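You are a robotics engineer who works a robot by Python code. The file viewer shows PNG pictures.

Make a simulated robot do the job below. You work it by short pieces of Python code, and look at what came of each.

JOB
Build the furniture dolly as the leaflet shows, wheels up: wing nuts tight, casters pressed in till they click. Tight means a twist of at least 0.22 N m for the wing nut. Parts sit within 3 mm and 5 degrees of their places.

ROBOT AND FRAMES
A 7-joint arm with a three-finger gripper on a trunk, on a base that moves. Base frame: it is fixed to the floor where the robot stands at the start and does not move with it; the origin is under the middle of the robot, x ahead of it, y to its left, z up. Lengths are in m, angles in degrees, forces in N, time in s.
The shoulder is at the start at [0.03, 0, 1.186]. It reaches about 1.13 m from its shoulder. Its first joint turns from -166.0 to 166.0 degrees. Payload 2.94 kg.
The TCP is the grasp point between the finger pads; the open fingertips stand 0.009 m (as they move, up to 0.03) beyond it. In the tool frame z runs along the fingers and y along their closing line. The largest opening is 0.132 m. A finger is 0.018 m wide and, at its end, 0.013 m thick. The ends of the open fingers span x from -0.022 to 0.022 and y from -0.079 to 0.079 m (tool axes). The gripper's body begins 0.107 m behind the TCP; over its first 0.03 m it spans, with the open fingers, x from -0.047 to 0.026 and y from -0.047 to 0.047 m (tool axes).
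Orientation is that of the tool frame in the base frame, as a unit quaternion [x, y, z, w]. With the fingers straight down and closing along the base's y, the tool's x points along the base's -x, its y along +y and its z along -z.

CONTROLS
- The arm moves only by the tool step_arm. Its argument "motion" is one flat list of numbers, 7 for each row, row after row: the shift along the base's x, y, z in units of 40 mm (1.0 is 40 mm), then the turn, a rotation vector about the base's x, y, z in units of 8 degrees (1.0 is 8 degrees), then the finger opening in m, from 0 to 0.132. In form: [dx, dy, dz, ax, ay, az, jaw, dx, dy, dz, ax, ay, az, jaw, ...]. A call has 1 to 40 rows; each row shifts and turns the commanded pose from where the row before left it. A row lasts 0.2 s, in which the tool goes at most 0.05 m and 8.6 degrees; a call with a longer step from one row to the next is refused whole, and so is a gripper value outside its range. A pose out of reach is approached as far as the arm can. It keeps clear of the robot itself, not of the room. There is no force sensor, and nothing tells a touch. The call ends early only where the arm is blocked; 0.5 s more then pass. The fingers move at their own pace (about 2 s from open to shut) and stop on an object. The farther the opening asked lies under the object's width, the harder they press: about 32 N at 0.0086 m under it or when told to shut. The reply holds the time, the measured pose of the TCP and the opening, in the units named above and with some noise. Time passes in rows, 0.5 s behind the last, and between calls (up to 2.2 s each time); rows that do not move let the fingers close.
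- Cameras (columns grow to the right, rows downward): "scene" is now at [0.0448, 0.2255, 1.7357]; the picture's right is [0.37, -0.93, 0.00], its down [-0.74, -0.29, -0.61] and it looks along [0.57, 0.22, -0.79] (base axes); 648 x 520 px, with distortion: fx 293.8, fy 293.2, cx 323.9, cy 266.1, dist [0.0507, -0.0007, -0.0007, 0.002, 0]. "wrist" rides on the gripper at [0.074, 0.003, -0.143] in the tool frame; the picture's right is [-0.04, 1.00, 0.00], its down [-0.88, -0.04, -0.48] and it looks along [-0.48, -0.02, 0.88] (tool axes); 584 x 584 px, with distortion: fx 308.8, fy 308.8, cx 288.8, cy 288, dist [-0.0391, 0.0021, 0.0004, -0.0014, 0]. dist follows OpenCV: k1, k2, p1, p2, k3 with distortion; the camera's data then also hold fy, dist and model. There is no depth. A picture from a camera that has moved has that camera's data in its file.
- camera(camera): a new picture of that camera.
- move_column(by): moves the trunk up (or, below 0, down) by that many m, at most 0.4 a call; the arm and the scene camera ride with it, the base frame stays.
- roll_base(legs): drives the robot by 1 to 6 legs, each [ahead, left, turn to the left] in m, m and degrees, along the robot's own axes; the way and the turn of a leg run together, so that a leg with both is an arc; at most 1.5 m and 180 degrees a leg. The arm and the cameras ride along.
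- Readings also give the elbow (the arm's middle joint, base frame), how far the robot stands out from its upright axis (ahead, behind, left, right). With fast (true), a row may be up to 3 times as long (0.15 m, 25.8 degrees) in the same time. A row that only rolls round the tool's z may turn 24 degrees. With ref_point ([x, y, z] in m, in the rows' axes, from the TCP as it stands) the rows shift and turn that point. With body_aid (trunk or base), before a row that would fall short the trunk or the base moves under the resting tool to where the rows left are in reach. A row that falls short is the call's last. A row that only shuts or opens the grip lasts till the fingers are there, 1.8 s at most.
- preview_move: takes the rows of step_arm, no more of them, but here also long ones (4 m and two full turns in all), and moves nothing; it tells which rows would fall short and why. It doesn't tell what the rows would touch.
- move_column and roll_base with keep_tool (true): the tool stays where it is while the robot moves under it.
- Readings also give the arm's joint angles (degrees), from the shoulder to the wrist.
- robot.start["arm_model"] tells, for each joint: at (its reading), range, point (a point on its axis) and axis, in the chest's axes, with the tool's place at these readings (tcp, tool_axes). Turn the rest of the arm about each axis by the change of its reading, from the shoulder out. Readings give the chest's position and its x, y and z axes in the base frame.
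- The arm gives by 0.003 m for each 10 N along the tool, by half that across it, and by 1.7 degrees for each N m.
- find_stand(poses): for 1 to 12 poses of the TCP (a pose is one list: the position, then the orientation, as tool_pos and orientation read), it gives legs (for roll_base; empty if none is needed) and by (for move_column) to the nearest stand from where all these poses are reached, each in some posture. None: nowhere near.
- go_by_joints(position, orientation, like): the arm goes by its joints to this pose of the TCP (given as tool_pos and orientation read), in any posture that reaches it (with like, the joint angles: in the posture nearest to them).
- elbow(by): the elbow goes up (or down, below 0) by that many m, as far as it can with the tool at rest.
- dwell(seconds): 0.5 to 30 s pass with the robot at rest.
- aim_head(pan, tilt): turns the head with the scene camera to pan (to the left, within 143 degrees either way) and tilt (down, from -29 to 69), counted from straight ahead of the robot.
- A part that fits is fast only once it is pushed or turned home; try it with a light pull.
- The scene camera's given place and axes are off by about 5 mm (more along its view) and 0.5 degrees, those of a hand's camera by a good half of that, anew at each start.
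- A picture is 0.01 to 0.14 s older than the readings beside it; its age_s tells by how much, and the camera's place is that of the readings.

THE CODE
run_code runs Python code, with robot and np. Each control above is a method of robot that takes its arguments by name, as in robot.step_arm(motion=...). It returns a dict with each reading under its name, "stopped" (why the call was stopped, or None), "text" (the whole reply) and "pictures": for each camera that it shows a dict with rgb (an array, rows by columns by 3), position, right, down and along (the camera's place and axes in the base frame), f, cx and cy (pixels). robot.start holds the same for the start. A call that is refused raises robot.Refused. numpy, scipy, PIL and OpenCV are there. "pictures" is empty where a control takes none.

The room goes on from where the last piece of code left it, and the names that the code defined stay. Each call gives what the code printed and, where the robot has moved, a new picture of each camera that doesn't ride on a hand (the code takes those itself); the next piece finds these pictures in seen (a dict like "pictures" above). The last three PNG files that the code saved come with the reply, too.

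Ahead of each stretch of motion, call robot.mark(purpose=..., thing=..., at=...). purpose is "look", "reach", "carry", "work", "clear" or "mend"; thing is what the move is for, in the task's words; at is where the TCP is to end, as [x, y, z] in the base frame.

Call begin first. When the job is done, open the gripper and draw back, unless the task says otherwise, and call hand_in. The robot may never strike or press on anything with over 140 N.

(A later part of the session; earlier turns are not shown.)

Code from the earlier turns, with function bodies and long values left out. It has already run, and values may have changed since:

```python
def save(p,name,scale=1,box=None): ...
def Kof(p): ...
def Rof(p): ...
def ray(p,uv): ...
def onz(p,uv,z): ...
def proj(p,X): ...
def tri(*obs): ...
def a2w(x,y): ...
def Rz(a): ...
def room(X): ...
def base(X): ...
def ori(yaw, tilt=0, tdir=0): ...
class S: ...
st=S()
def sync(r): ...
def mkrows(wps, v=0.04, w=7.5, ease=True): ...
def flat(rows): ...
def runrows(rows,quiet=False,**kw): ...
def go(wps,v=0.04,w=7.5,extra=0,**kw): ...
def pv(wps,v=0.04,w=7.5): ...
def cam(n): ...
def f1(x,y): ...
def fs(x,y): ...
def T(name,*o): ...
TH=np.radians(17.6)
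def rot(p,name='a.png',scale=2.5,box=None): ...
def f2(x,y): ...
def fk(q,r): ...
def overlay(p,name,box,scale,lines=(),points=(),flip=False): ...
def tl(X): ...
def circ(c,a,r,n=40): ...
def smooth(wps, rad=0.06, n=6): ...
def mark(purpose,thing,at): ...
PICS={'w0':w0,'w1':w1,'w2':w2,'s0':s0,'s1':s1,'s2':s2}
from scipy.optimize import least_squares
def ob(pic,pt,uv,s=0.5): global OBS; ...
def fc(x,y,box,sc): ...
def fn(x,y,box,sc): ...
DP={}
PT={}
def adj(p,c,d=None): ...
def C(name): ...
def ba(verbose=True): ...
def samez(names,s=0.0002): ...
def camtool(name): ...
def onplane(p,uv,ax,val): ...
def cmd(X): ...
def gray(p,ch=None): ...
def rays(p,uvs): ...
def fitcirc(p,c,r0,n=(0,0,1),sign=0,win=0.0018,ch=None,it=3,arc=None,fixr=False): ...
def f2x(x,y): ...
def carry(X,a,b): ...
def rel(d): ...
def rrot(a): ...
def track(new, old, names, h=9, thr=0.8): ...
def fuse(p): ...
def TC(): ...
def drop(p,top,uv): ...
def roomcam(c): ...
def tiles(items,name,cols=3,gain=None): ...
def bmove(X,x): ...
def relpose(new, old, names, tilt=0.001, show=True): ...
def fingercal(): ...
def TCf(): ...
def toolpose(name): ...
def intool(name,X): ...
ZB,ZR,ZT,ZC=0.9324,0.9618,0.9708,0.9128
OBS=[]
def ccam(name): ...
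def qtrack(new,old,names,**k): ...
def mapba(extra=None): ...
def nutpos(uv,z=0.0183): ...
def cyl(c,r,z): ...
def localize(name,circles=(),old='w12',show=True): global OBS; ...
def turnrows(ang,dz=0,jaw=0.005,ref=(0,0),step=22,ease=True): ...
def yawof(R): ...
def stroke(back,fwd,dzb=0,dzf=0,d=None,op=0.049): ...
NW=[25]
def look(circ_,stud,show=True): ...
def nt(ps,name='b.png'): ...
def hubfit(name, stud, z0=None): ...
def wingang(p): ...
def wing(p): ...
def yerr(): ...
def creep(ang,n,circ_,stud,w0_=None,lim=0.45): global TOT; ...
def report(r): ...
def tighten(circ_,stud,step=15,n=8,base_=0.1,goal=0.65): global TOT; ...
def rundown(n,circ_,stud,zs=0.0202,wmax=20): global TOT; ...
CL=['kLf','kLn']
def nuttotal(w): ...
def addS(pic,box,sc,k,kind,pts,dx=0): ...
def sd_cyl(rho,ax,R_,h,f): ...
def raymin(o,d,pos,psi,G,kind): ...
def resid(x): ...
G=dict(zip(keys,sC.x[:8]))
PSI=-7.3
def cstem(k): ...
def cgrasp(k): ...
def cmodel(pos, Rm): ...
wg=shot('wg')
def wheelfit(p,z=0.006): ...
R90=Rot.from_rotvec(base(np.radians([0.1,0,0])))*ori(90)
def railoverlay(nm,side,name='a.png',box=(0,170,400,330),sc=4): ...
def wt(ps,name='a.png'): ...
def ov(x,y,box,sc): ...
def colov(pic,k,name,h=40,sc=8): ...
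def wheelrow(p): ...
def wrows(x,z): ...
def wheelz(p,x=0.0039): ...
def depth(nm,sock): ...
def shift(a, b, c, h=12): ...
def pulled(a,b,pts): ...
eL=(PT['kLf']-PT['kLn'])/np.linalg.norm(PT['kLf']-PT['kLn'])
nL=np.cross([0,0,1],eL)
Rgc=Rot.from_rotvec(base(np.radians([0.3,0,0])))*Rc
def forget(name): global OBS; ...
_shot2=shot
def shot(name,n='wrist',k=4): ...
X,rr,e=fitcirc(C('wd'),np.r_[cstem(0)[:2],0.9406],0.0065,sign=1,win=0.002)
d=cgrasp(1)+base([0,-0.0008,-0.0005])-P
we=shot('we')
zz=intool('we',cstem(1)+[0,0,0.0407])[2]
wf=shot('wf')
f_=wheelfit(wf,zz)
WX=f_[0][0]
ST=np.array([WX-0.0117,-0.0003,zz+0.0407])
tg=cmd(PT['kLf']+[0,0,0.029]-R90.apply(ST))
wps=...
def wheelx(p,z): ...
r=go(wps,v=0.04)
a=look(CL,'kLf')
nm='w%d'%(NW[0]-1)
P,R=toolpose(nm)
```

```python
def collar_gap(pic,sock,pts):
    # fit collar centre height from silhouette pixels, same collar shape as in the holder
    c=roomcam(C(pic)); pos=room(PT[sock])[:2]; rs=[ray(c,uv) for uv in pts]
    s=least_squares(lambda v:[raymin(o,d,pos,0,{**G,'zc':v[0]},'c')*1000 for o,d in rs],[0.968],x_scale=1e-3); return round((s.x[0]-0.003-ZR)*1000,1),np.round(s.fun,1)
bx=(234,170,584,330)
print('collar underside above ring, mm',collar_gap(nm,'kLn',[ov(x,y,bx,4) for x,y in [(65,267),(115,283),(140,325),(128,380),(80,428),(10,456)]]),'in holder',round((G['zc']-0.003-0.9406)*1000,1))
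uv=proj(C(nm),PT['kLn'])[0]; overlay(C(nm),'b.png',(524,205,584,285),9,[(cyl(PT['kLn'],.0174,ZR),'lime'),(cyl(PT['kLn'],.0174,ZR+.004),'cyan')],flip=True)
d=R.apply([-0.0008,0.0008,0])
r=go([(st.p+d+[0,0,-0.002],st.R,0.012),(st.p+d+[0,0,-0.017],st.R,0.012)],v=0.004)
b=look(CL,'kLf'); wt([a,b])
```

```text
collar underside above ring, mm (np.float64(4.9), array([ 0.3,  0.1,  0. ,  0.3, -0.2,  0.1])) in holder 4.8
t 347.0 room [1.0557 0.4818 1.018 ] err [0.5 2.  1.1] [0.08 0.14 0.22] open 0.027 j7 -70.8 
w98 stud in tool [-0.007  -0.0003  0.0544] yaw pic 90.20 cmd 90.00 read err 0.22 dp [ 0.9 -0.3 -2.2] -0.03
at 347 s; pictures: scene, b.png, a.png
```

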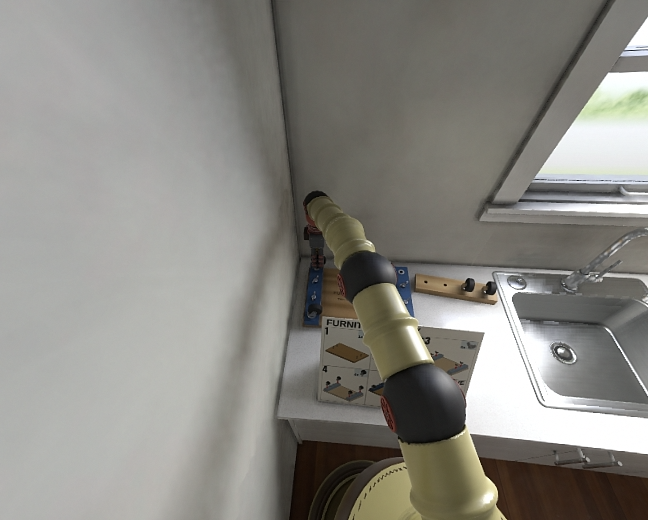

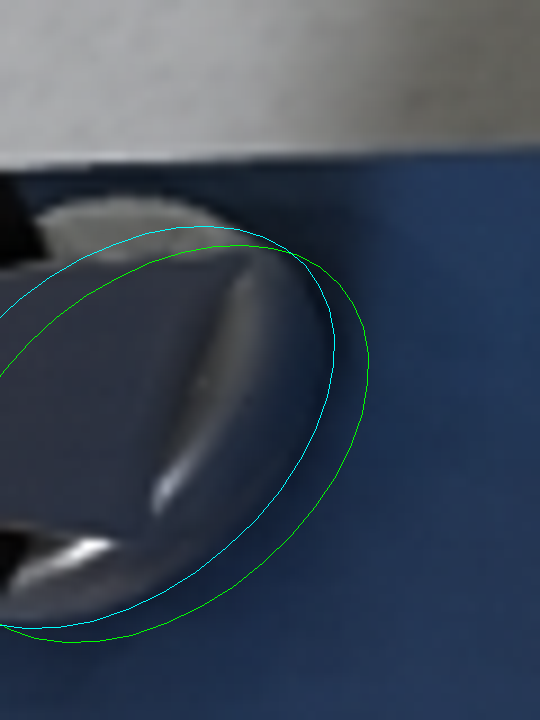

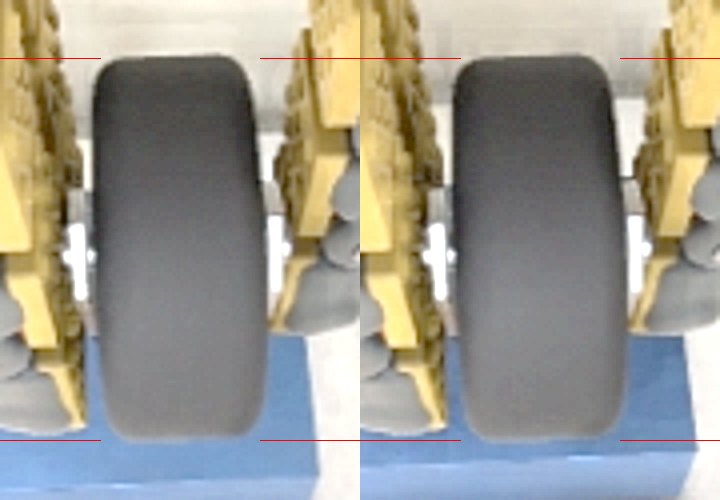

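```python
def press_and_pull(sock,circ_,pts,over=0.0225):
    nm='w%d'%(NW[0]-1); z=intool(nm,PT[sock])[2]; e0=(np.array(st.r['tool_pos'])-st.p)[2]
    mark('work','caster',PT[sock]+[0,0,0.04])
    dz=(z-0.0392)+over-e0
    r=go([(rel([0,0,-dz]),st.R,0.012)],v=0.005,extra=1)
    a=look(circ_,sock); na='w%d'%(NW[0]-1); depth(na,sock)
    e=(np.array(r['tool_pos'])-st.p)[2]
    if r['stopped']: return [a]
    r=go([(rel([0,0,e-0.002]),st.R,0.012,0.007),(rel([0,0,e+0.0063]),st.R,0.012,0.003)],extra=1)
    b=look(circ_,sock); nb='w%d'%(NW[0]-1); pulled(na,nb,pts(na)); return [a,b]
ps=press_and_pull('kLf',CL,lambda n:{'rail corner':PT['kLf']+eL*.0254-nL*.0257,'far nut':PT['Lf'],'near nut':PT['Ln'],'wall corner':base([1.138,0.565,ZC])})
wt([b]+ps)
```

```text
t 349.0 room [1.0556 0.4825 1.0019] err [ 0.4  2.6 21.6] [ 0.2  -0.21  0.22] open 0.027 j7 -70.7 
w99 stud in tool [-0.0068 -0.0002  0.0393] yaw pic 90.21 cmd 90.00 read err 0.22 dp [ 0.8 -0.2 -1. ] -0.04
   socket z 0.0393 wheel z 0.0019 axle above ring 0.0374
t 351.1 room [1.0573 0.4823 1.0117] err [2.1 2.4 3.5] [-0.06 -0.25  0.22] open 0.027 j7 -70.5 
w100 stud in tool [-0.0066  0.0003  0.0491] yaw pic 90.22 cmd 90.00 read err 0.22 dp [-0.4 -0.2 -0.8] -0.05
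   rail corner shift [-1.95  4.41] 1.0 -> hand rose 8.6 mm against it
   far nut shift [4.5  5.98] 0.98 -> hand rose 8.9 mm against it
   near nut shift [8.95 5.66] 0.98 -> hand rose 8.8 mm against it
   wall corner shift [-0.28  4.32] 0.86 -> hand rose 5.9 mm against it
at 351 s; pictures: scene, a.png
```

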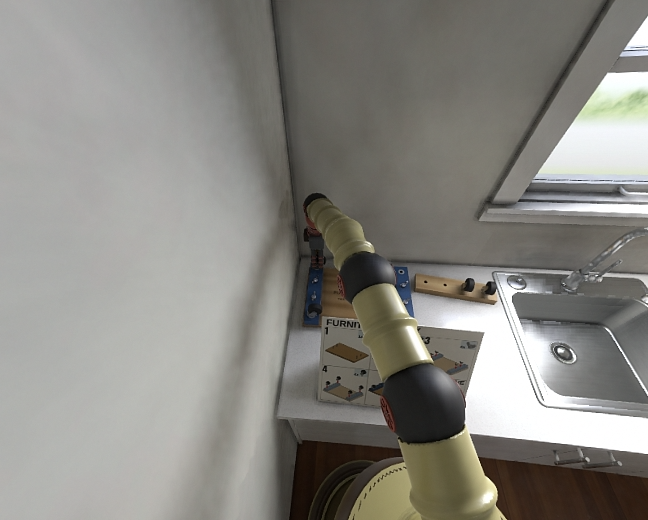

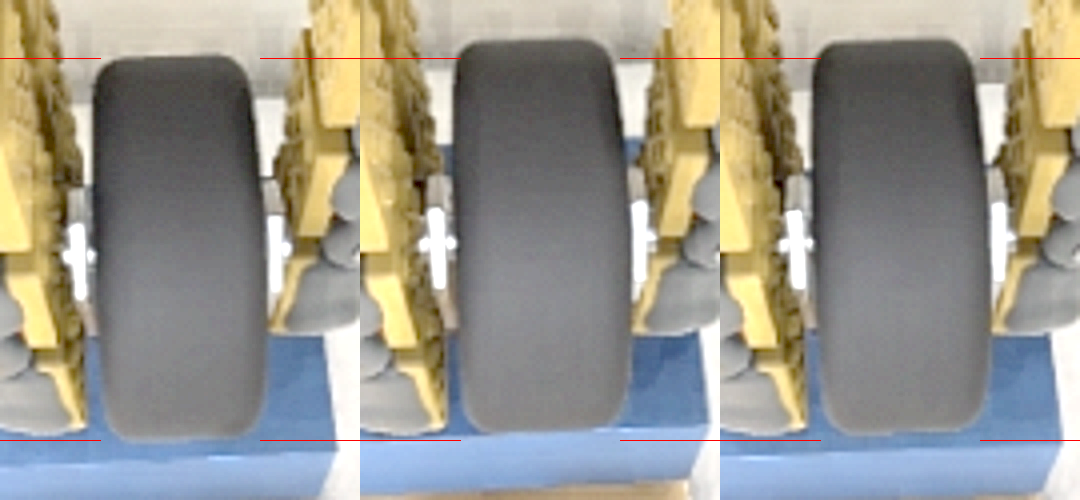

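```python
mark('mend','caster',PT['kLf']+[0,0,0.04])
r=go([(rel([0,0,0.021]),st.R,0.012)],v=0.007)
a=look(CL,'kLf'); nm='w%d'%(NW[0]-1); P,R=toolpose(nm)
d=(PT['kLf']-(P+R.apply([-0.0069,-0.0001,0.066])))*[1,1,0]; print(room(d))
z=intool(nm,PT['kLf'])[2]
r=go([(st.p+d+[0,0,-0.002],st.R,0.012),(st.p+d+[0,0,-(z-0.050)],st.R,0.012)],v=0.005)
LOG=[]
def probe(sock,circ_):
    p=look(circ_,sock,show=False); nm='w%d'%(NW[0]-1); z=intool(nm,PT[sock])[2]; P,R=toolpose(nm)
    print(nm,'cmd z %.4f socket z %.4f lag pic %.1f read %.1f wheel top row %.2f'%(st.p[2],z,(P[2]-st.p[2])*1000,(st.r['tool_pos'][2]-st.p[2])*1000,wheelrow(p)[0])); return z,(P[2]-st.p[2])
z,l0=probe('kLf',CL)
mark('work','caster',PT['kLf']+[0,0,0.04])
for i in range(8):
    go([(rel([0,0,-0.0025]),st.R,0.012)],v=0.003,quiet=True); z,l=probe('kLf',CL)
```

```text
t 352.2 room [1.0574 0.482  1.0313] err [2.2 2.2 2.1] [ 0.04 -0.18  0.13] open 0.027 j7 -70.6 
w101 stud in tool [-0.007   0.0003  0.0669] yaw pic 90.16 cmd 90.00 read err 0.13 dp [-0.5 -0.5 -2.4] 0.0
[-0.0004  0.0001  0.    ]
t 353.6 room [1.0564 0.4817 1.0139] err [1.6 1.8 1.6] [-0.08 -0.41  0.22] open 0.027 j7 -70.5 
w102 cmd z 1.0123 socket z 0.0517 lag pic 1.2 read 1.6 wheel top row 259.65
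w103 cmd z 1.0098 socket z 0.0483 lag pic 0.3 read 0.5 wheel top row 259.65
w104 cmd z 1.0073 socket z 0.0458 lag pic 0.3 read 0.3 wheel top row 259.60
w105 cmd z 1.0048 socket z 0.0428 lag pic -0.2 read 0.6 wheel top row 259.60
w106 cmd z 1.0023 socket z 0.0409 lag pic 0.4 read 0.4 wheel top row 259.60
w107 cmd z 0.9998 socket z 0.0407 lag pic 2.7 read 2.5 wheel top row 259.60
w108 cmd z 0.9973 socket z 0.0405 lag pic 5.0 read 5.4 wheel top row 259.60
w109 cmd z 0.9948 socket z 0.0405 lag pic 7.5 read 7.9 wheel top row 259.65
w110 cmd z 0.9923 socket z 0.0405 lag pic 10.0 read 10.4 wheel top row 259.65
at 358 s; pictures: scene
```

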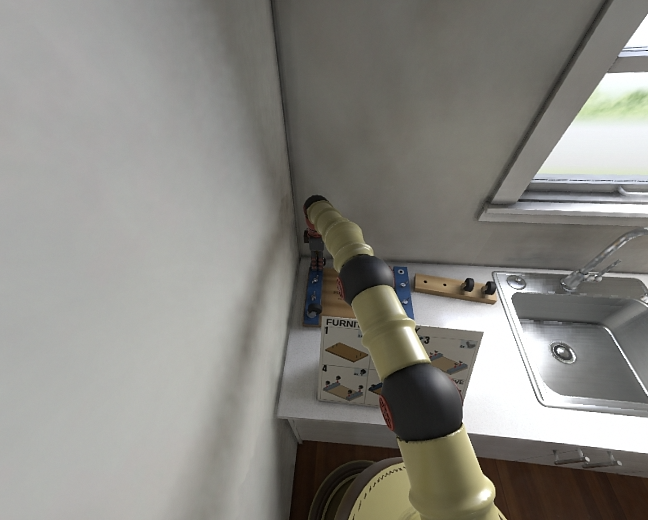

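```python
for n in ('w87','w88','w89','w93','w94','w95','w99','w100'): print(n,wheelrow(PICS[n]),round(intool(n,PT['kLn' if int(n[1:])<97 else 'kLf'])[2],4))
for i in range(5):
    go([(rel([0,0,-0.0025]),st.R,0.012)],v=0.003,quiet=True); z,l=probe('kLf',CL)
```

```text
w87 (np.float64(264.3), np.float64(359.2)) 0.0446
w88 (np.float64(264.25), np.float64(359.2)) 0.0442
w89 (np.float64(264.3), np.float64(359.2)) 0.0451
w93 (np.float64(260.05), np.float64(357.2)) 0.04
w94 (np.float64(258.7), np.float64(356.6)) 0.039
w95 (np.float64(259.4), np.float64(357.15)) 0.042
w99 (np.float64(259.45), np.float64(357.3)) 0.0393
w100 (np.float64(259.65), np.float64(361.85)) 0.0491
w111 cmd z 0.9898 socket z 0.0405 lag pic 12.5 read 12.9 wheel top row 259.65
w112 cmd z 0.9873 socket z 0.0405 lag pic 15.0 read 15.4 wheel top row 259.65
w113 cmd z 0.9848 socket z 0.0405 lag pic 17.5 read 17.9 wheel top row 259.65
w114 cmd z 0.9823 socket z 0.0405 lag pic 20.0 read 20.4 wheel top row 259.65
w115 cmd z 0.9798 socket z 0.0405 lag pic 22.5 read 22.9 wheel top row 259.60
at 360 s; pictures: scene
```

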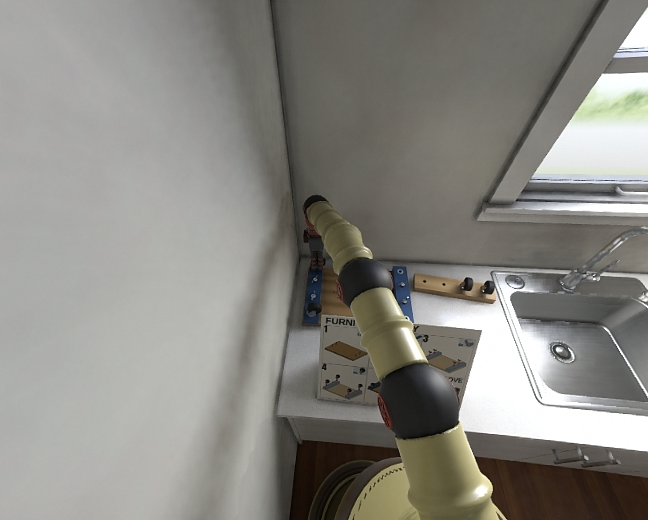

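```python
ptsf={'rail corner':PT['kLf']+eL*.0254-nL*.0257,'far nut':PT['Lf'],'near nut':PT['Ln']}
for a_,b_ in [('w99','w115'),('w106','w107'),('w107','w115')]: print(a_,b_); pulled(a_,b_,ptsf)
ptsn={'near nut':PT['Ln'],'far nut':PT['Lf'],'stand corner':onz(C('w84'),fc(304,623,(0,0),1.5),0.916)}
for a_,b_ in [('w87','w88'),('w88','w89'),('w88','w93'),('w93','w94'),('w94','w96')]: print(a_,b_); pulled(a_,b_,ptsn)
print(st.r['chest axes'],st.r['chest position'])
```

```text
w99 w115
   rail corner shift [ 0.05 -0.14] 1.0 -> hand rose -0.3 mm against it
   far nut shift [ 0.17 -0.02] 1.0 -> hand rose 0.1 mm against it
   near nut shift [0.28 0.05] 1.0 -> hand rose 0.2 mm against it
w106 w107
   rail corner shift [ 0.07 -0.36] 1.0 -> hand rose -0.7 mm against it
   far nut shift [-0.16 -0.28] 0.99 -> hand rose -0.4 mm against it
   near nut shift [-0.36 -0.36] 0.99 -> hand rose -0.4 mm against it
w107 w115
   rail corner shift [-0.65 -0.74] 1.0 -> hand rose -0.8 mm against it
   far nut shift [-1.2  -0.84] 0.99 -> hand rose -1.7 mm against it
   near nut shift [-1.29 -0.6 ] 1.0 -> hand rose -1.2 mm against it
w87 w88
   near nut shift [ 0.03 -0.04] 0.99 -> hand rose -0.1 mm against it
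   far nut shift [-0.   -0.04] 1.0 -> hand rose -0.0 mm against it
   stand corner shift [-0.05  0.04] 1.0 -> hand rose -0.1 mm against it
w88 w89
   near nut shift [ 0.   -0.01] 1.0 -> hand rose -0.0 mm against it
   far nut shift [-0.07 -0.05] 0.99 -> hand rose 0.0 mm against it
   stand corner shift [ 1.48 -1.28] 0.99 -> hand rose 1.7 mm against it
w88 w93
   near nut shift [ 2.61 -3.05] 0.99 -> hand rose -4.8 mm against it
   far nut shift [ 5.36 -3.92] 0.99 -> hand rose -5.8 mm against it
   stand corner shift [ 0.76 -1.21] 0.99 -> hand rose 0.3 mm against it
w93 w94
   near nut shift [ 0.27 -0.25] 0.99 -> hand rose -0.4 mm against it
   far nut shift [0.24 0.2 ] 0.99 -> hand rose -0.1 mm against it
   stand corner shift [-1.24  0.13] 0.98 -> hand rose -2.2 mm against it
w94 w96
   near nut shift [-2.82 -0.78] 0.98 -> hand rose 1.1 mm against it
   far nut shift [-3.71 -0.67] 0.99 -> hand rose 2.1 mm against it
   stand corner shift [-1.14 -1.35] 0.99 -> hand rose -3.4 mm against it
[[1.0, -0.0001, -0.0003], [0.0001, 1.0, -0.0007], [0.0003, 0.0007, 1.0]] [0.1654, 0.2713, 1.3353]
at 360 s; pictures: none, as the robot has not moved
```

```python
zhome=st.r['tool_pos'][2]+0.0003
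p1=st.p.copy(); p1[2]=zhome-0.002; p2=p1.copy(); p2[2]=zhome+0.0017
r=go([(p1,st.R,0.012,0.006),(p2,st.R,0.012,0.0013)],extra=1)
z,l=probe('kLf',CL); pulled('w106','w%d'%(NW[0]-1),ptsf)
```

```text
t 361.7 room [1.0573 0.4815 1.0027] err [ 2.5  1.6 -2. ] [ 0.01 -0.35  0.22] open 0.027 j7 -70.6 
w116 cmd z 1.0047 socket z 0.0406 lag pic -2.3 read -2.0 wheel top row 259.60
   rail corner shift [-0.54 -0.99] 1.0 -> hand rose -1.3 mm against it
   far nut shift [-1.31 -1.05] 0.99 -> hand rose -2.0 mm against it
   near nut shift [-1.67 -0.93] 0.99 -> hand rose -1.6 mm against it
at 362 s; pictures: scene
```

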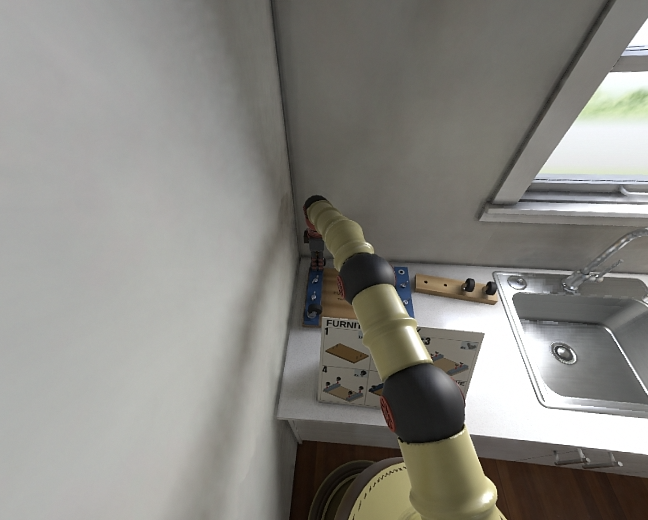

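```python
cs_={n:583-proj(C('w106'),X)[0] for n,X in ptsf.items()}
for i in range(103,117):
    s=[shift(PICS['w106'],PICS['w%d'%i],uv,9)[0] for uv in cs_.values()]; print(i,np.round(np.ravel(s),2),'scale mm %.2f'%((s[2][0]-s[0][0])/(cs_['rail corner'][0]-cs_['near nut'][0])*200),'q',np.round(PICS['w%d'%i]['meas'][0][2],4))
mark('clear','caster',st.p+[0,0,0.065])
r=runrows([[0,0,-0.0022/0.04,0,0,0,0.012],[0]*6+[0.044]])
a=look(CL,'kLf')
st.off=base([0.0003,0.0022,0.001])
g=cmd(cgrasp(2)+base([0,-0.0008,0]))
wps=smooth([(rel([-0.002,-0.003,0.07]),ori(86),0.044),(cmd(base([1.02,0.2,1.075])),ori(30),0.044),(g+[0,0,0.08],Rgc,0.044),(g+[0,0,0.05],Rgc,0.044,0.02)],[0.03,0.08,0.035])
mark('reach','caster',cgrasp(2))
r=go(wps,v=0.04)
wd=shot('wd'); c=C('wd')
X,rr,e=fitcirc(c,np.r_[cstem(0)[:2],0.9406],0.0063,sign=1,win=0.003,it=4); print(room(X),rr,e,room(cstem(0)))
overlay(C('wd'),'a.png',(60,150,540,380),2,cmodel(cstem(2),Rz(TH+np.radians(PSI)))+cmodel(cstem(3),Rz(TH+np.radians(PSI)))+[(cyl(cstem(k),.006,0.9406),'lime') for k in(0,1)],flip=True)
```

```text
103 [-1.6   2.74  3.56  4.04  7.38  3.81] scale mm 6.65 q 1.0103
104 [-1.15  1.38  2.33  2.22  4.86  2.11] scale mm 4.45 q 1.0076
105 [-0.38  0.94  0.86  1.23  1.82  1.21] scale mm 1.63 q 1.0054
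106 [-0.01 -0.    0.01  0.02 -0.03  0.02] scale mm -0.01 q 1.0027
107 [ 0.07 -0.36 -0.16 -0.28 -0.36 -0.36] scale mm -0.32 q 1.0023
108 [-0.5  -1.02 -1.29 -1.01 -1.55 -0.89] scale mm -0.78 q 1.0027
109 [-0.5  -1.05 -1.28 -1.01 -1.54 -0.88] scale mm -0.77 q 1.0027
110 [-0.52 -1.03 -1.28 -1.02 -1.54 -0.87] scale mm -0.75 q 1.0027
111 [-0.51 -1.16 -1.29 -1.01 -1.55 -0.87] scale mm -0.77 q 1.0027
112 [-0.52 -1.21 -1.32 -0.99 -1.55 -0.89] scale mm -0.76 q 1.0027
113 [-0.52 -1.22 -1.34 -1.   -1.54 -0.89] scale mm -0.75 q 1.0027
114 [-0.54 -1.21 -1.34 -1.   -1.56 -0.89] scale mm -0.75 q 1.0027
115 [-0.57 -1.1  -1.38 -1.09 -1.67 -0.96] scale mm -0.81 q 1.0027
116 [-0.54 -0.99 -1.31 -1.05 -1.67 -0.93] scale mm -0.84 q 1.0027
t 362.7 room [1.0559 0.483  1.0017] err [ 1.   3.1 -0.8] [-0.03 -0.09  0.22] open 0.044 j7 -70.6 
w117 stud in tool [-0.006  -0.0011  0.0396] yaw pic 90.24 cmd 90.00 read err 0.22 dp [-0.  -0.2 -0.5] -0.0
t 367.0 room [ 1.0071 -0.0799  1.0365] err [0.1 2.7 1. ] [-0.41  0.02  0.25] open 0.044 j7 -13.6 
[1.0331 0.0623 0.9406] 0.0062678530038575665 0.06992596288154591 [1.0331 0.0618 0.94  ]
at 367 s; pictures: scene, a.png
```

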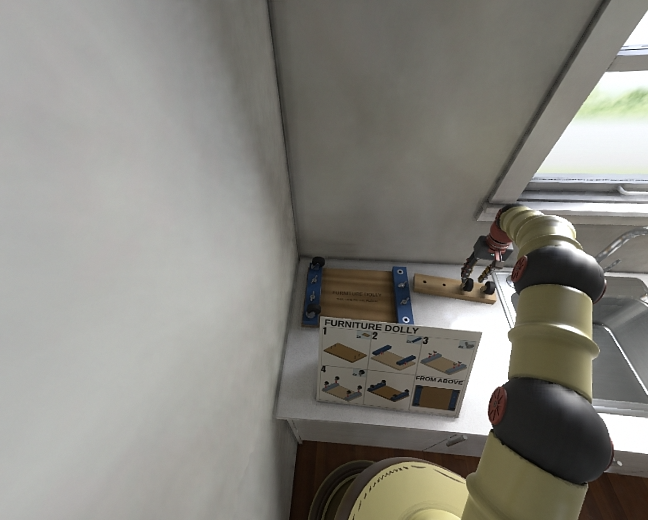

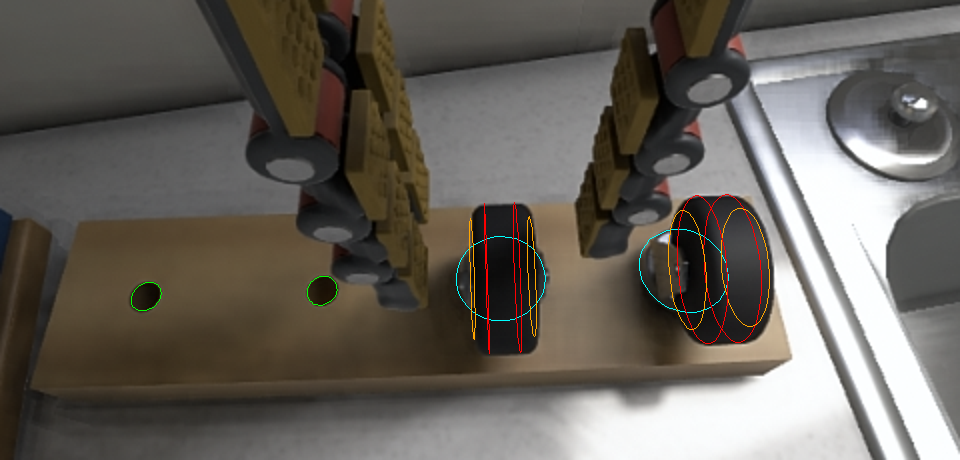

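```python
def fetch(k,sock,via):
    global ST,zz,a,nm,P,R
    P,R=toolpose('wd'); d=cgrasp(k)+base([0,-0.0005,0.0003])-P
    r=go([(st.p+d*[1,1,0.3],st.R,0.044),(st.p+d,st.R,0.044,0.015)],v=0.02)
    r=runrows([[0]*6+[0.012]])
    wf=shot('wf'); c=C('wf')
    # depth of the grip from the two empty holes in the holder
    H=[]
    for j in (k-1,k-2):
        X0=np.r_[cstem(j)[:2],0.9406]; uv=proj(c,X0)[0]
        if 20<uv[0]<564:
            X,rr,e=fitcirc(c,X0,0.0063,sign=1,win=0.003,it=4); H.append((X,rr,e)); print('hole',room(X-X0),round(rr,5),round(e,2))
    zz=intool('wf',cstem(k)+[0,0,0.0407])[2]; xs=wheelx(wf,zz); print('wheel z',zz,'x',xs,wheelrow(wf))
    x=float(np.clip(np.mean(xs),0.002,0.006)); ST=np.array([x-0.0117,-0.0002,zz+0.0407])
    st.off=base([0.001,0.002,0.001])
    tg=cmd(PT[sock]+[0,0,0.029]-R90.apply(ST))
    wps=smooth([(rel([0,0,0.03]),st.R,0.012,0.012),(rel([0,0.004,0.085]),ori(PSI+8),0.012,0.03),(tg+[0,0,0.035],R90,0.012),(tg,R90,0.012,0.015)],[0,0.03,0.03])
    mark('carry','caster',PT[sock]+[0,0,0.043])
    r=go(wps,v=0.035); print(r['joint angles'])
    a=look(['kRf','kRn'],sock); nm='w%d'%(NW[0]-1); print([o[1] for o in OBS if o[0]==nm],wheelfit(a,zz),wheelx(a,zz)); P,R=toolpose(nm); print(room(np.degrees((R*ori(90).inv()).as_rotvec())))
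fetch(2,'kRf',None)
railoverlay(nm,'R',box=(234,170,584,330))
```

```text
t 368.5 room [ 1.0078 -0.0816  0.9859] err [-0.2  1.3  0.1] [-0.41  0.02  0.25] open 0.044 j7 -13.7 
t 369.6 room [ 1.0075 -0.0815  0.986 ] err [-0.4  1.4  0.2] [-0.5   0.16  0.26] open 0.0267 j7 -13.7 
hole [-0.0005 -0.0006  0.    ] 0.00631 0.07
hole [-0.0005  0.0001  0.    ] 0.00626 0.05
wheel z 0.005712852384360686 x (0.0045, 0.0039) (np.float64(264.8), np.float64(359.35))
t 373.8 room [1.0596 0.1487 1.0364] err [0.6 0.8 0.2] [ 0.26 -0.3   0.13] open 0.0267 j7 -94.1 
[-13.8, 54.8, 17.4, 49.5, 0.5, 57.6, -94.1]
w118 stud in tool [-0.0079  0.      0.0752] yaw pic 90.08 cmd 90.00 read err 0.13 dp [0.2 0.4 0.2] -0.03
['x11'] (array([ 0.0036, -0.0005,  0.0067,  0.0063,  0.0099]), np.float64(1.0037212455944196)) (0.0044, 0.0038)
[ 0.3805 -0.3175  0.0812]
at 374 s; pictures: scene, a.png
```

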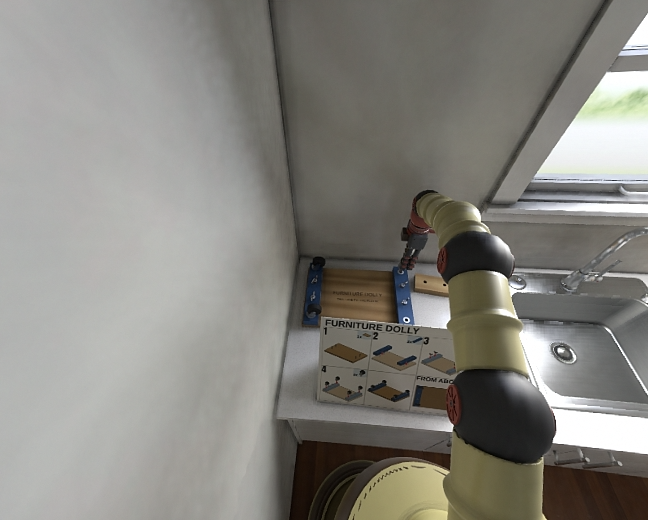

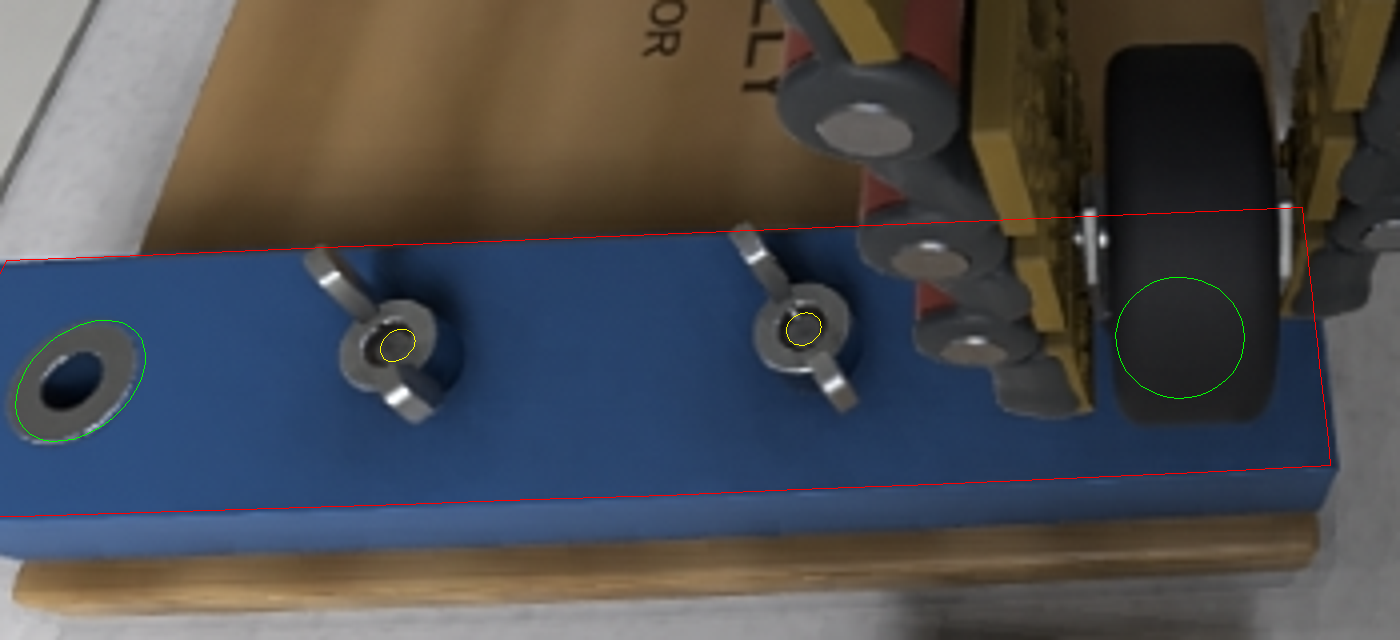

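```python
eR=(PT['kRf']-PT['kRn'])/np.linalg.norm(PT['kRf']-PT['kRn']); nR=np.cross([0,0,1],eR)
PT['cRf']=PT['kRf']+eR*.0254-nR*.0257; PT['cRn']=PT['kRn']-eR*.0254-nR*.0257
bx=(234,170,584,330); c=C(nm)
X,rr,e=fitcirc(c,onz(c,ov(74,381,bx,4),ZR),.012,ch=[.5,.5,0],win=0.0012); print(rr,e); ob(nm,'kRn',proj(c,X)[0],0.25)
ob(nm,'cRf',ov(1338,467,bx,4),0.4)
for n in('Rn','Rf'):
    X,rr,e=fitcirc(c,PT[n]+[0,0,0.0016],.0082,ch=[1,.5,-.3],win=0.0012); print(n,rr,e); PT['h'+n]=PT[n]+[0,0,0.0018]; ob(nm,'h'+n,proj(c,X)[0],0.5)
relpose(nm,None,['x11','kRn','cRf','hRn','hRf']); P,R=toolpose(nm); print(intool(nm,PT['kRf']),ST)
railoverlay(nm,'R',box=(234,170,584,290),sc=4)
```

```text
0.012297068533466387 0.15374259952087968
Rn 0.008721519822282746 0.22774251089235276
Rf 0.008617939128487672 0.10582882527522336
w118 dp [-0.7  1.6 -2.1] [ 0.03 -0.01 -0.07] rms 0.23
[-0.0067 -0.0008  0.0729] [-0.0075 -0.0002  0.0464]
at 374 s; pictures: a.png
```

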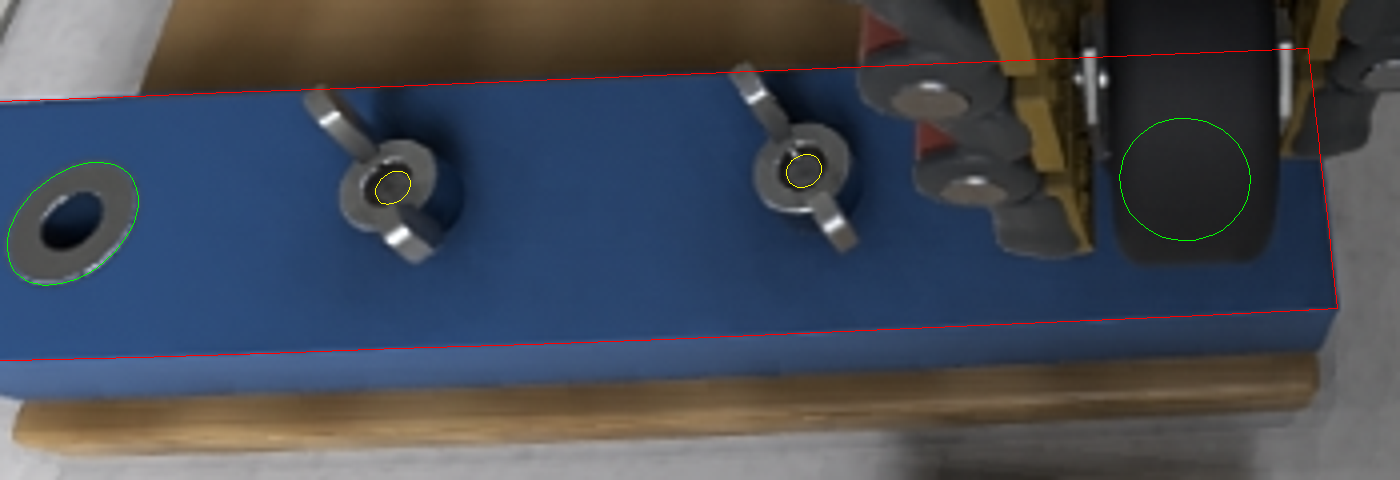

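```python
def seat(sock,dxy,zs,feat):
    # zs: socket's depth in the tool frame now
    lag=lambda: (st.r['tool_pos'][2]-st.p[2])*1000
    z0=st.r['tool_pos'][2]; zh=z0-(zs-0.0444); p0=PICS[nm]; d=R.apply([dxy[0],dxy[1],0])
    r=go([(st.p+d+[0,0,-0.002],st.R,0.012),(st.p+d+[0,0,-0.016],st.R,0.012)],v=0.004)
    if r['stopped'] or lag()>3.2: print('did not enter'); wt([p0,shot('wz')]); return False
    mark('work','caster',PT[sock]+[0,0,0.043])
    p=st.p.copy(); p[2]=zh-0.011
    r=go([(p,st.R,0.012)],v=0.005,extra=1); pa=shot('wy'); print('home expected',round(zh,4),'wheel rows',wheelrow(p0),wheelrow(pa))
    zh=r['tool_pos'][2]; p1=st.p.copy(); p1[2]=zh-0.002; p2=p1.copy(); p2[2]=zh+0.002
    r=go([(p1,st.R,0.012,0.005),(p2,st.R,0.012,0.0013)],extra=1); pb=shot('wz'); print('lag in pull',round(lag(),1),wheelrow(pb))
    pulled('wy','wz',feat); wt([p0,pa,pb]); return True
seat('kRf',(0.001,-0.0003),0.0729,{'rail corner':PT['cRf'],'far nut':PT['Rf'],'near nut':PT['Rn']})
```

```text
t 375.3 room [1.0596 0.1491 1.0198] err [ 0.2  2.3 -0.4] [-0.06 -0.25 -0.03] open 0.0267 j7 -93.9 
t 376.8 room [1.0596 0.1486 1.0079] err [ 0.2  1.7 11. ] [-0.15 -0.32  0.06] open 0.0267 j7 -93.8 
home expected 1.0079 wheel rows (np.float64(264.7), np.float64(359.15)) (np.float64(264.6), np.float64(359.3))
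t 378.5 room [1.0596 0.1486 1.0079] err [ 0.2  1.7 -2. ] [-0.15 -0.32  0.06] open 0.0267 j7 -93.8 
lag in pull -2.0 (np.float64(264.55), np.float64(359.25))
   rail corner shift [ 0.14 -0.23] 1.0 -> hand rose -0.5 mm against it
   far nut shift [0.09 0.09] 0.99 -> hand rose 0.2 mm against it
   near nut shift [0.36 0.24] 1.0 -> hand rose 0.4 mm against it
at 379 s; pictures: scene, a.png
```

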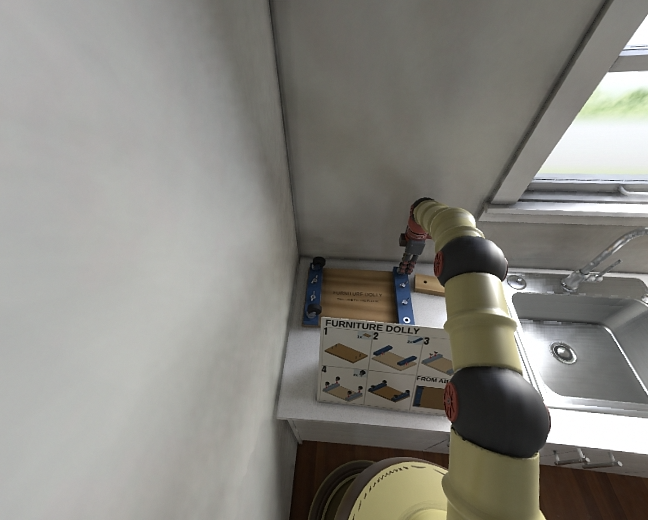

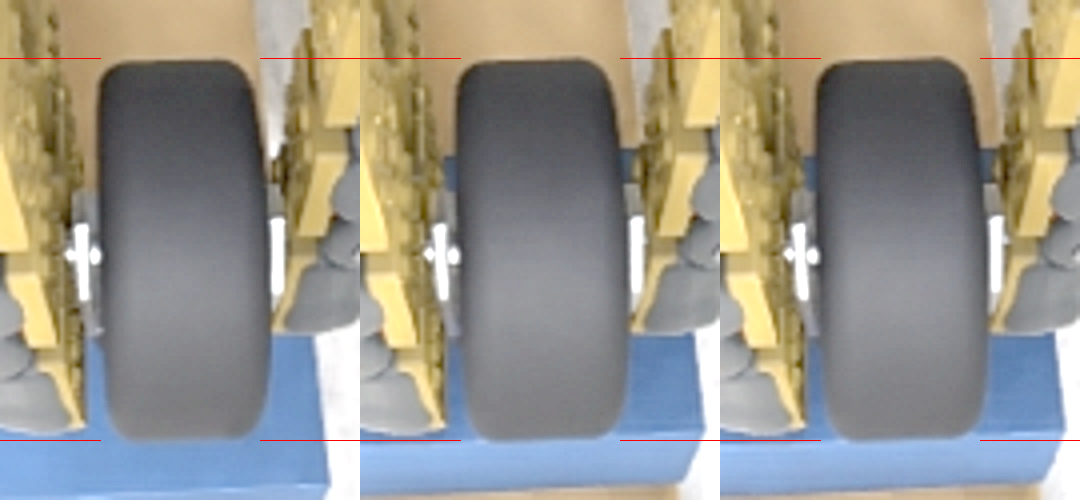

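```python
mark('clear','caster',st.p+[0,0,0.065])
r=runrows([[0,0,-0.002/0.04,0,0,0,0.012],[0]*6+[0.044]])
w_c3=shot('wc3')
st.off=base([0.0,0.002,0.0005])
g=cmd(cgrasp(3)+base([0,-0.0005,0]))
wps=smooth([(rel([-0.002,-0.002,0.068]),ori(86),0.044),(g+[0,0,0.08],ori(PSI+6),0.044),(g+[0,0,0.05],Rgc,0.044,0.02)],[0.03,0.035])
pv(wps)
mark('reach','caster',cgrasp(3))
r=go(wps,v=0.035)
wd=shot('wd'); c=C('wd')
overlay(C('wd'),'a.png',(160,150,584,380),2,cmodel(cstem(3),Rz(TH+np.radians(PSI)))+[(cyl(cstem(k),.006,0.9406),'lime') for k in(1,2)],flip=True)
```

```text
t 379.6 room [1.06   0.1496 1.0079] err [0.6 2.8 0. ] [-0.22 -0.23  0.06] open 0.0442 j7 -93.7 
every row is in reach
t 383.8 room [ 0.9989 -0.1524  1.0362] err [0.6 1.7 0.2] [-0.08 -0.05  0.25] open 0.0442 j7 -18.8
at 384 s; pictures: scene, a.png
```

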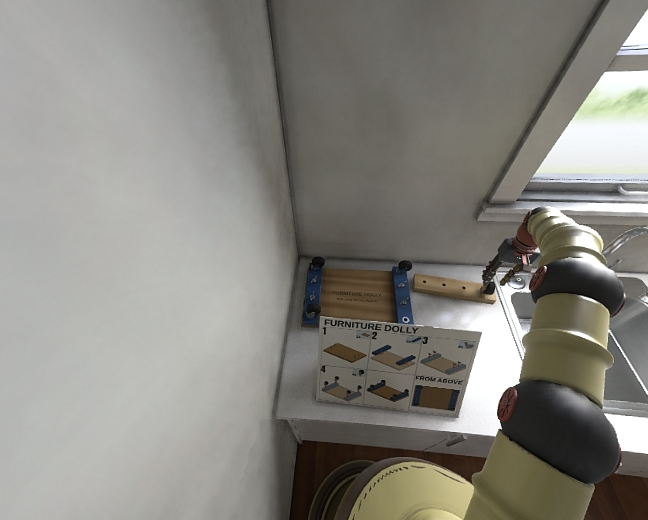

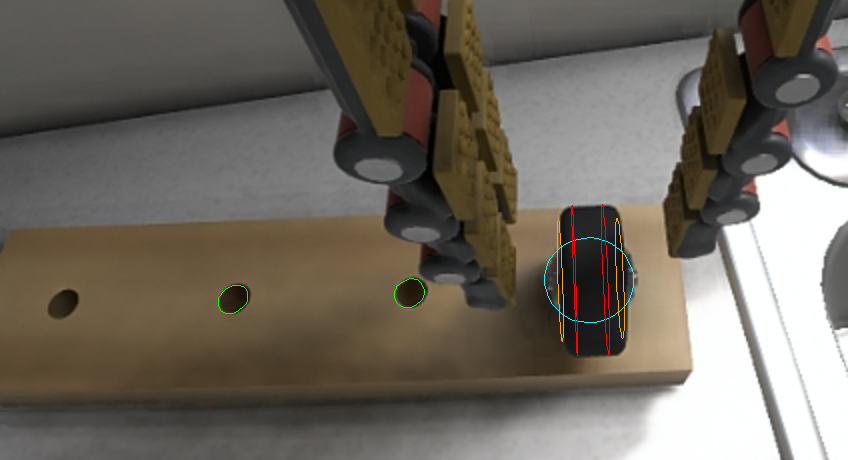

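```python
fetch(3,'kRn',None)
railoverlay(nm,'R',box=(0,170,350,330))
```

```text
t 385.3 room [ 0.9986 -0.1514  0.9866] err [-0.1  2.4  0. ] [-0.05  0.06  0.25] open 0.0442 j7 -18.9 
t 386.4 room [ 0.9994 -0.1516  0.9871] err [0.8 2.2 0.5] [-0.05  0.06  0.25] open 0.0269 j7 -18.9 
hole [ 0.001  -0.0007  0.    ] 0.00631 0.07
hole [0.0011 0.     0.    ] 0.00629 0.07
wheel z 0.006536947692281846 x (0.0036, 0.0034) (np.float64(264.3), np.float64(358.95))
t 391.5 room [0.8507 0.1483 1.0373] err [-0.8  2.6  0.3] [ 0.06 -0.02  0.06] open 0.0269 j7 -95.6 
[-12.4, 24.1, 34.7, 85.5, 0.3, 35.4, -95.6]
w119 stud in tool [-0.0083 -0.0013  0.0753] yaw pic 90.02 cmd 90.00 read err 0.06 dp [ 0.1 -0.  -0.1] -0.01
['x8', 'x10'] (array([ 0.0035,  0.0003,  0.0068, -0.0033,  0.0099]), np.float64(0.6043237971882519)) (0.0036, 0.0034)
[ 0.1549 -0.0364  0.0162]
at 392 s; pictures: scene, a.png
```

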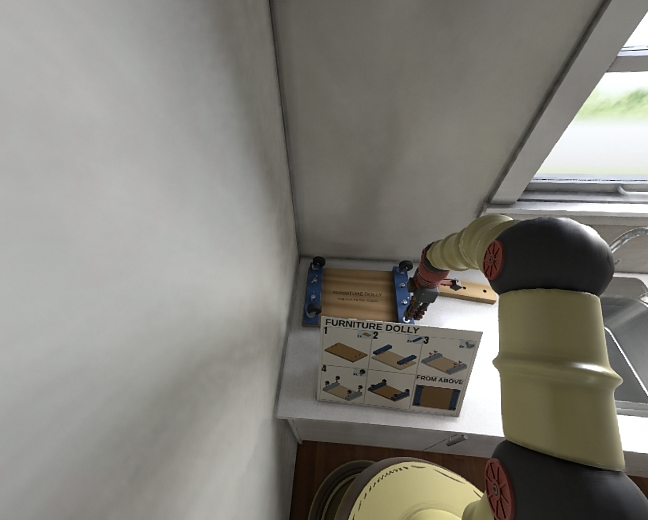

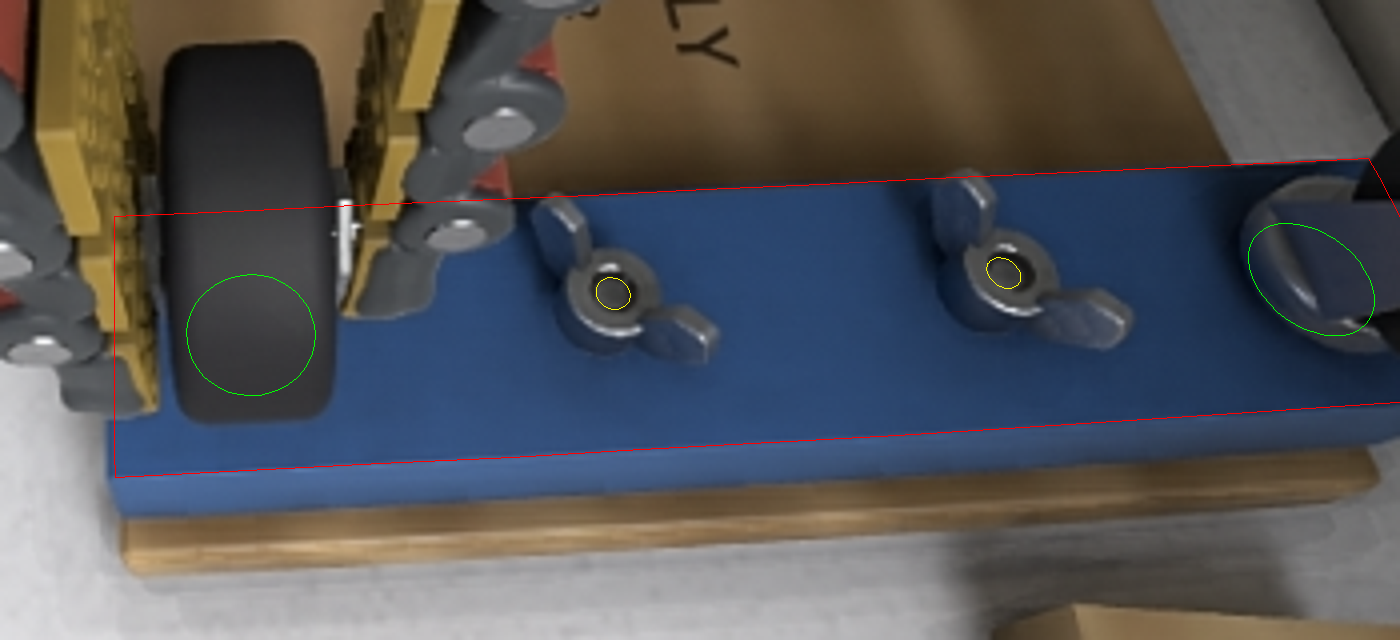

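```python
bx=(0,170,350,330); c=C(nm)
ob(nm,'cRn',ov(108,478,bx,4),0.4)
for n,uv in (('Rn',(613,294)),('Rf',(1004,273))): ob(nm,n,ov(*uv,bx,4),0.5)
relpose(nm,None,['x8','x10','cRn','Rn','Rf']); P,R=toolpose(nm); sk=intool(nm,PT['kRn']); print(sk,ST)
print('third collar, mm',collar_gap(nm,'kRf',[ov(x,y,bx,4) for x,y in [(1320,177),(1270,190),(1243,235),(1255,285),(1300,330),(1365,353)]]))
railoverlay(nm,'R',box=(0,170,350,290))
```

```text
w119 dp [ 0.9  0.3 -1. ] [ 0.01 -0.    0.09] rms 0.26
[-0.0079 -0.0006  0.0744] [-0.0082 -0.0002  0.0472]
third collar, mm (np.float64(4.5), array([ 0.5,  0.4, -0. ,  0.3,  0.1, -0. ]))
at 392 s; pictures: a.png
```

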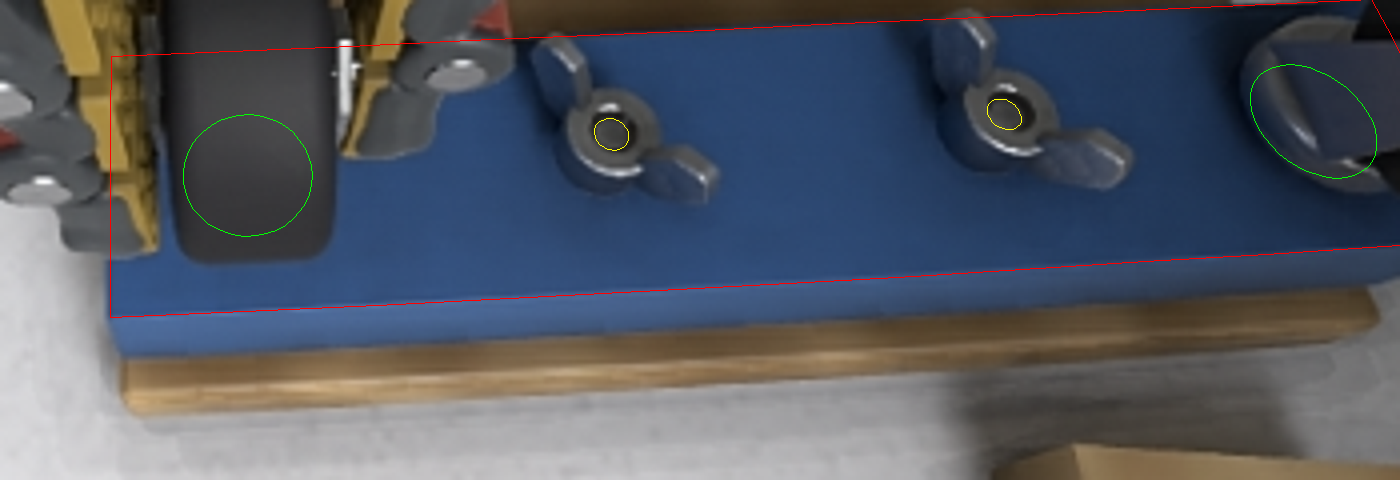

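```python
seat('kRn',(0.0003,-0.0008),0.0744-0.0006,{'rail corner':PT['cRn'],'near nut':PT['Rn'],'far nut':PT['Rf']})
```

```text
t 393.0 room [0.8523 0.1476 1.0213] err [0.  2.1 0.3] [-0.03 -0.09  0.06] open 0.0269 j7 -95.6 
t 394.7 room [0.8524 0.1479 1.0077] err [ 0.1  2.4 10.8] [-0.08  0.16  0.06] open 0.0269 j7 -95.5 
home expected 1.0079 wheel rows (np.float64(264.3), np.float64(358.95)) (np.float64(263.9), np.float64(358.9))
t 396.4 room [0.8524 0.1479 1.0078] err [ 0.1  2.4 -1.9] [-0.08  0.16  0.13] open 0.0269 j7 -95.3 
lag in pull -1.9 (np.float64(263.9), np.float64(358.85))
   rail corner shift [0.03 0.02] 1.0 -> hand rose 0.1 mm against it
   near nut shift [0.11 0.06] 1.0 -> hand rose -0.0 mm against it
   far nut shift [0.02 0.03] 0.99 -> hand rose 0.0 mm against it
at 396 s; pictures: scene, a.png
```

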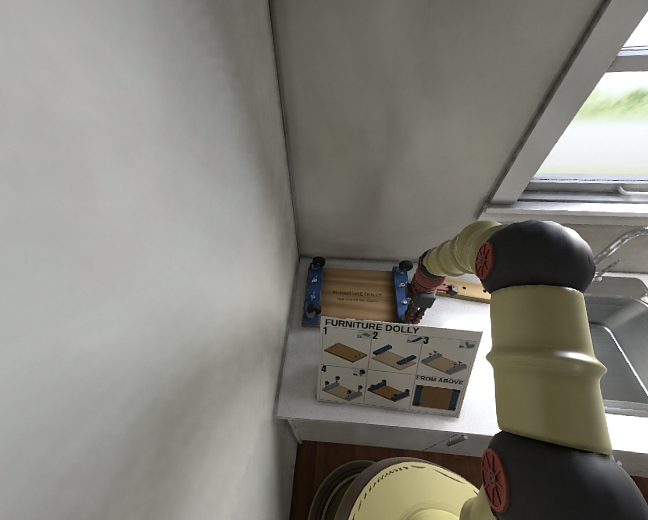

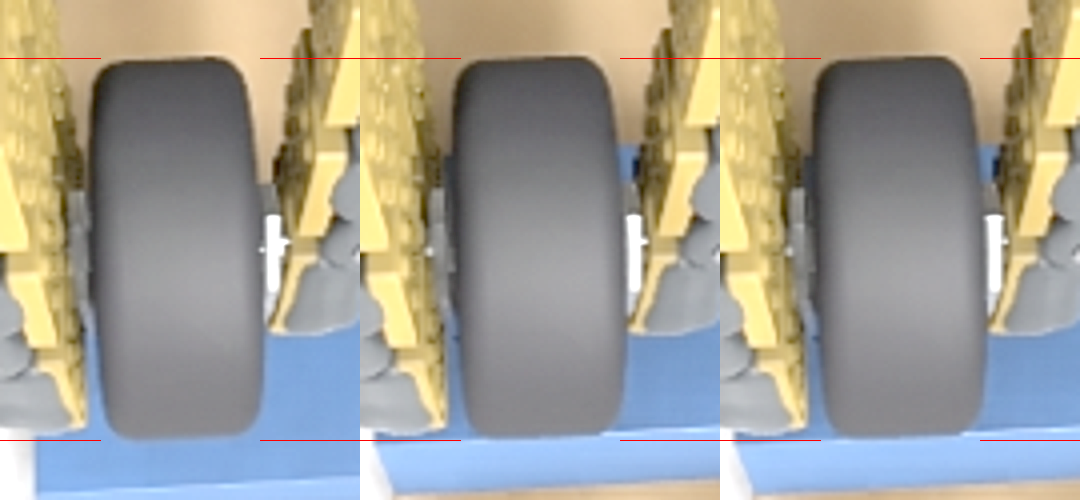

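```python
mark('clear','caster',base([0.88,0.06,1.17]))
r=runrows([[0]*6+[0.05]]); shot('wx')
pulled('wz','wx',{'rail corner':PT['cRn'],'near nut':PT['Rn'],'far nut':PT['Rf']})
s=[shift(PICS['wz'],PICS['wx'],583-proj(C('wz'),X)[0],9)[0] for X in(PT['cRn'],PT['Rf'])]; print(s)
```

```text
t 397.6 room [0.8535 0.1484 1.0093] err [ 1.2  2.9 -0.4] [-0.08  0.16  0.13] open 0.0501 j7 -95.2 
   rail corner shift [0.8 1.6] 0.9 -> hand rose 3.5 mm against it
   near nut shift [-1.63  2.2 ] 0.91 -> hand rose 3.4 mm against it
   far nut shift [-2.38  1.77] 0.91 -> hand rose 2.6 mm against it
[array([0.8, 1.6]), array([-2.38,  1.77])]
at 398 s; pictures: scene
```

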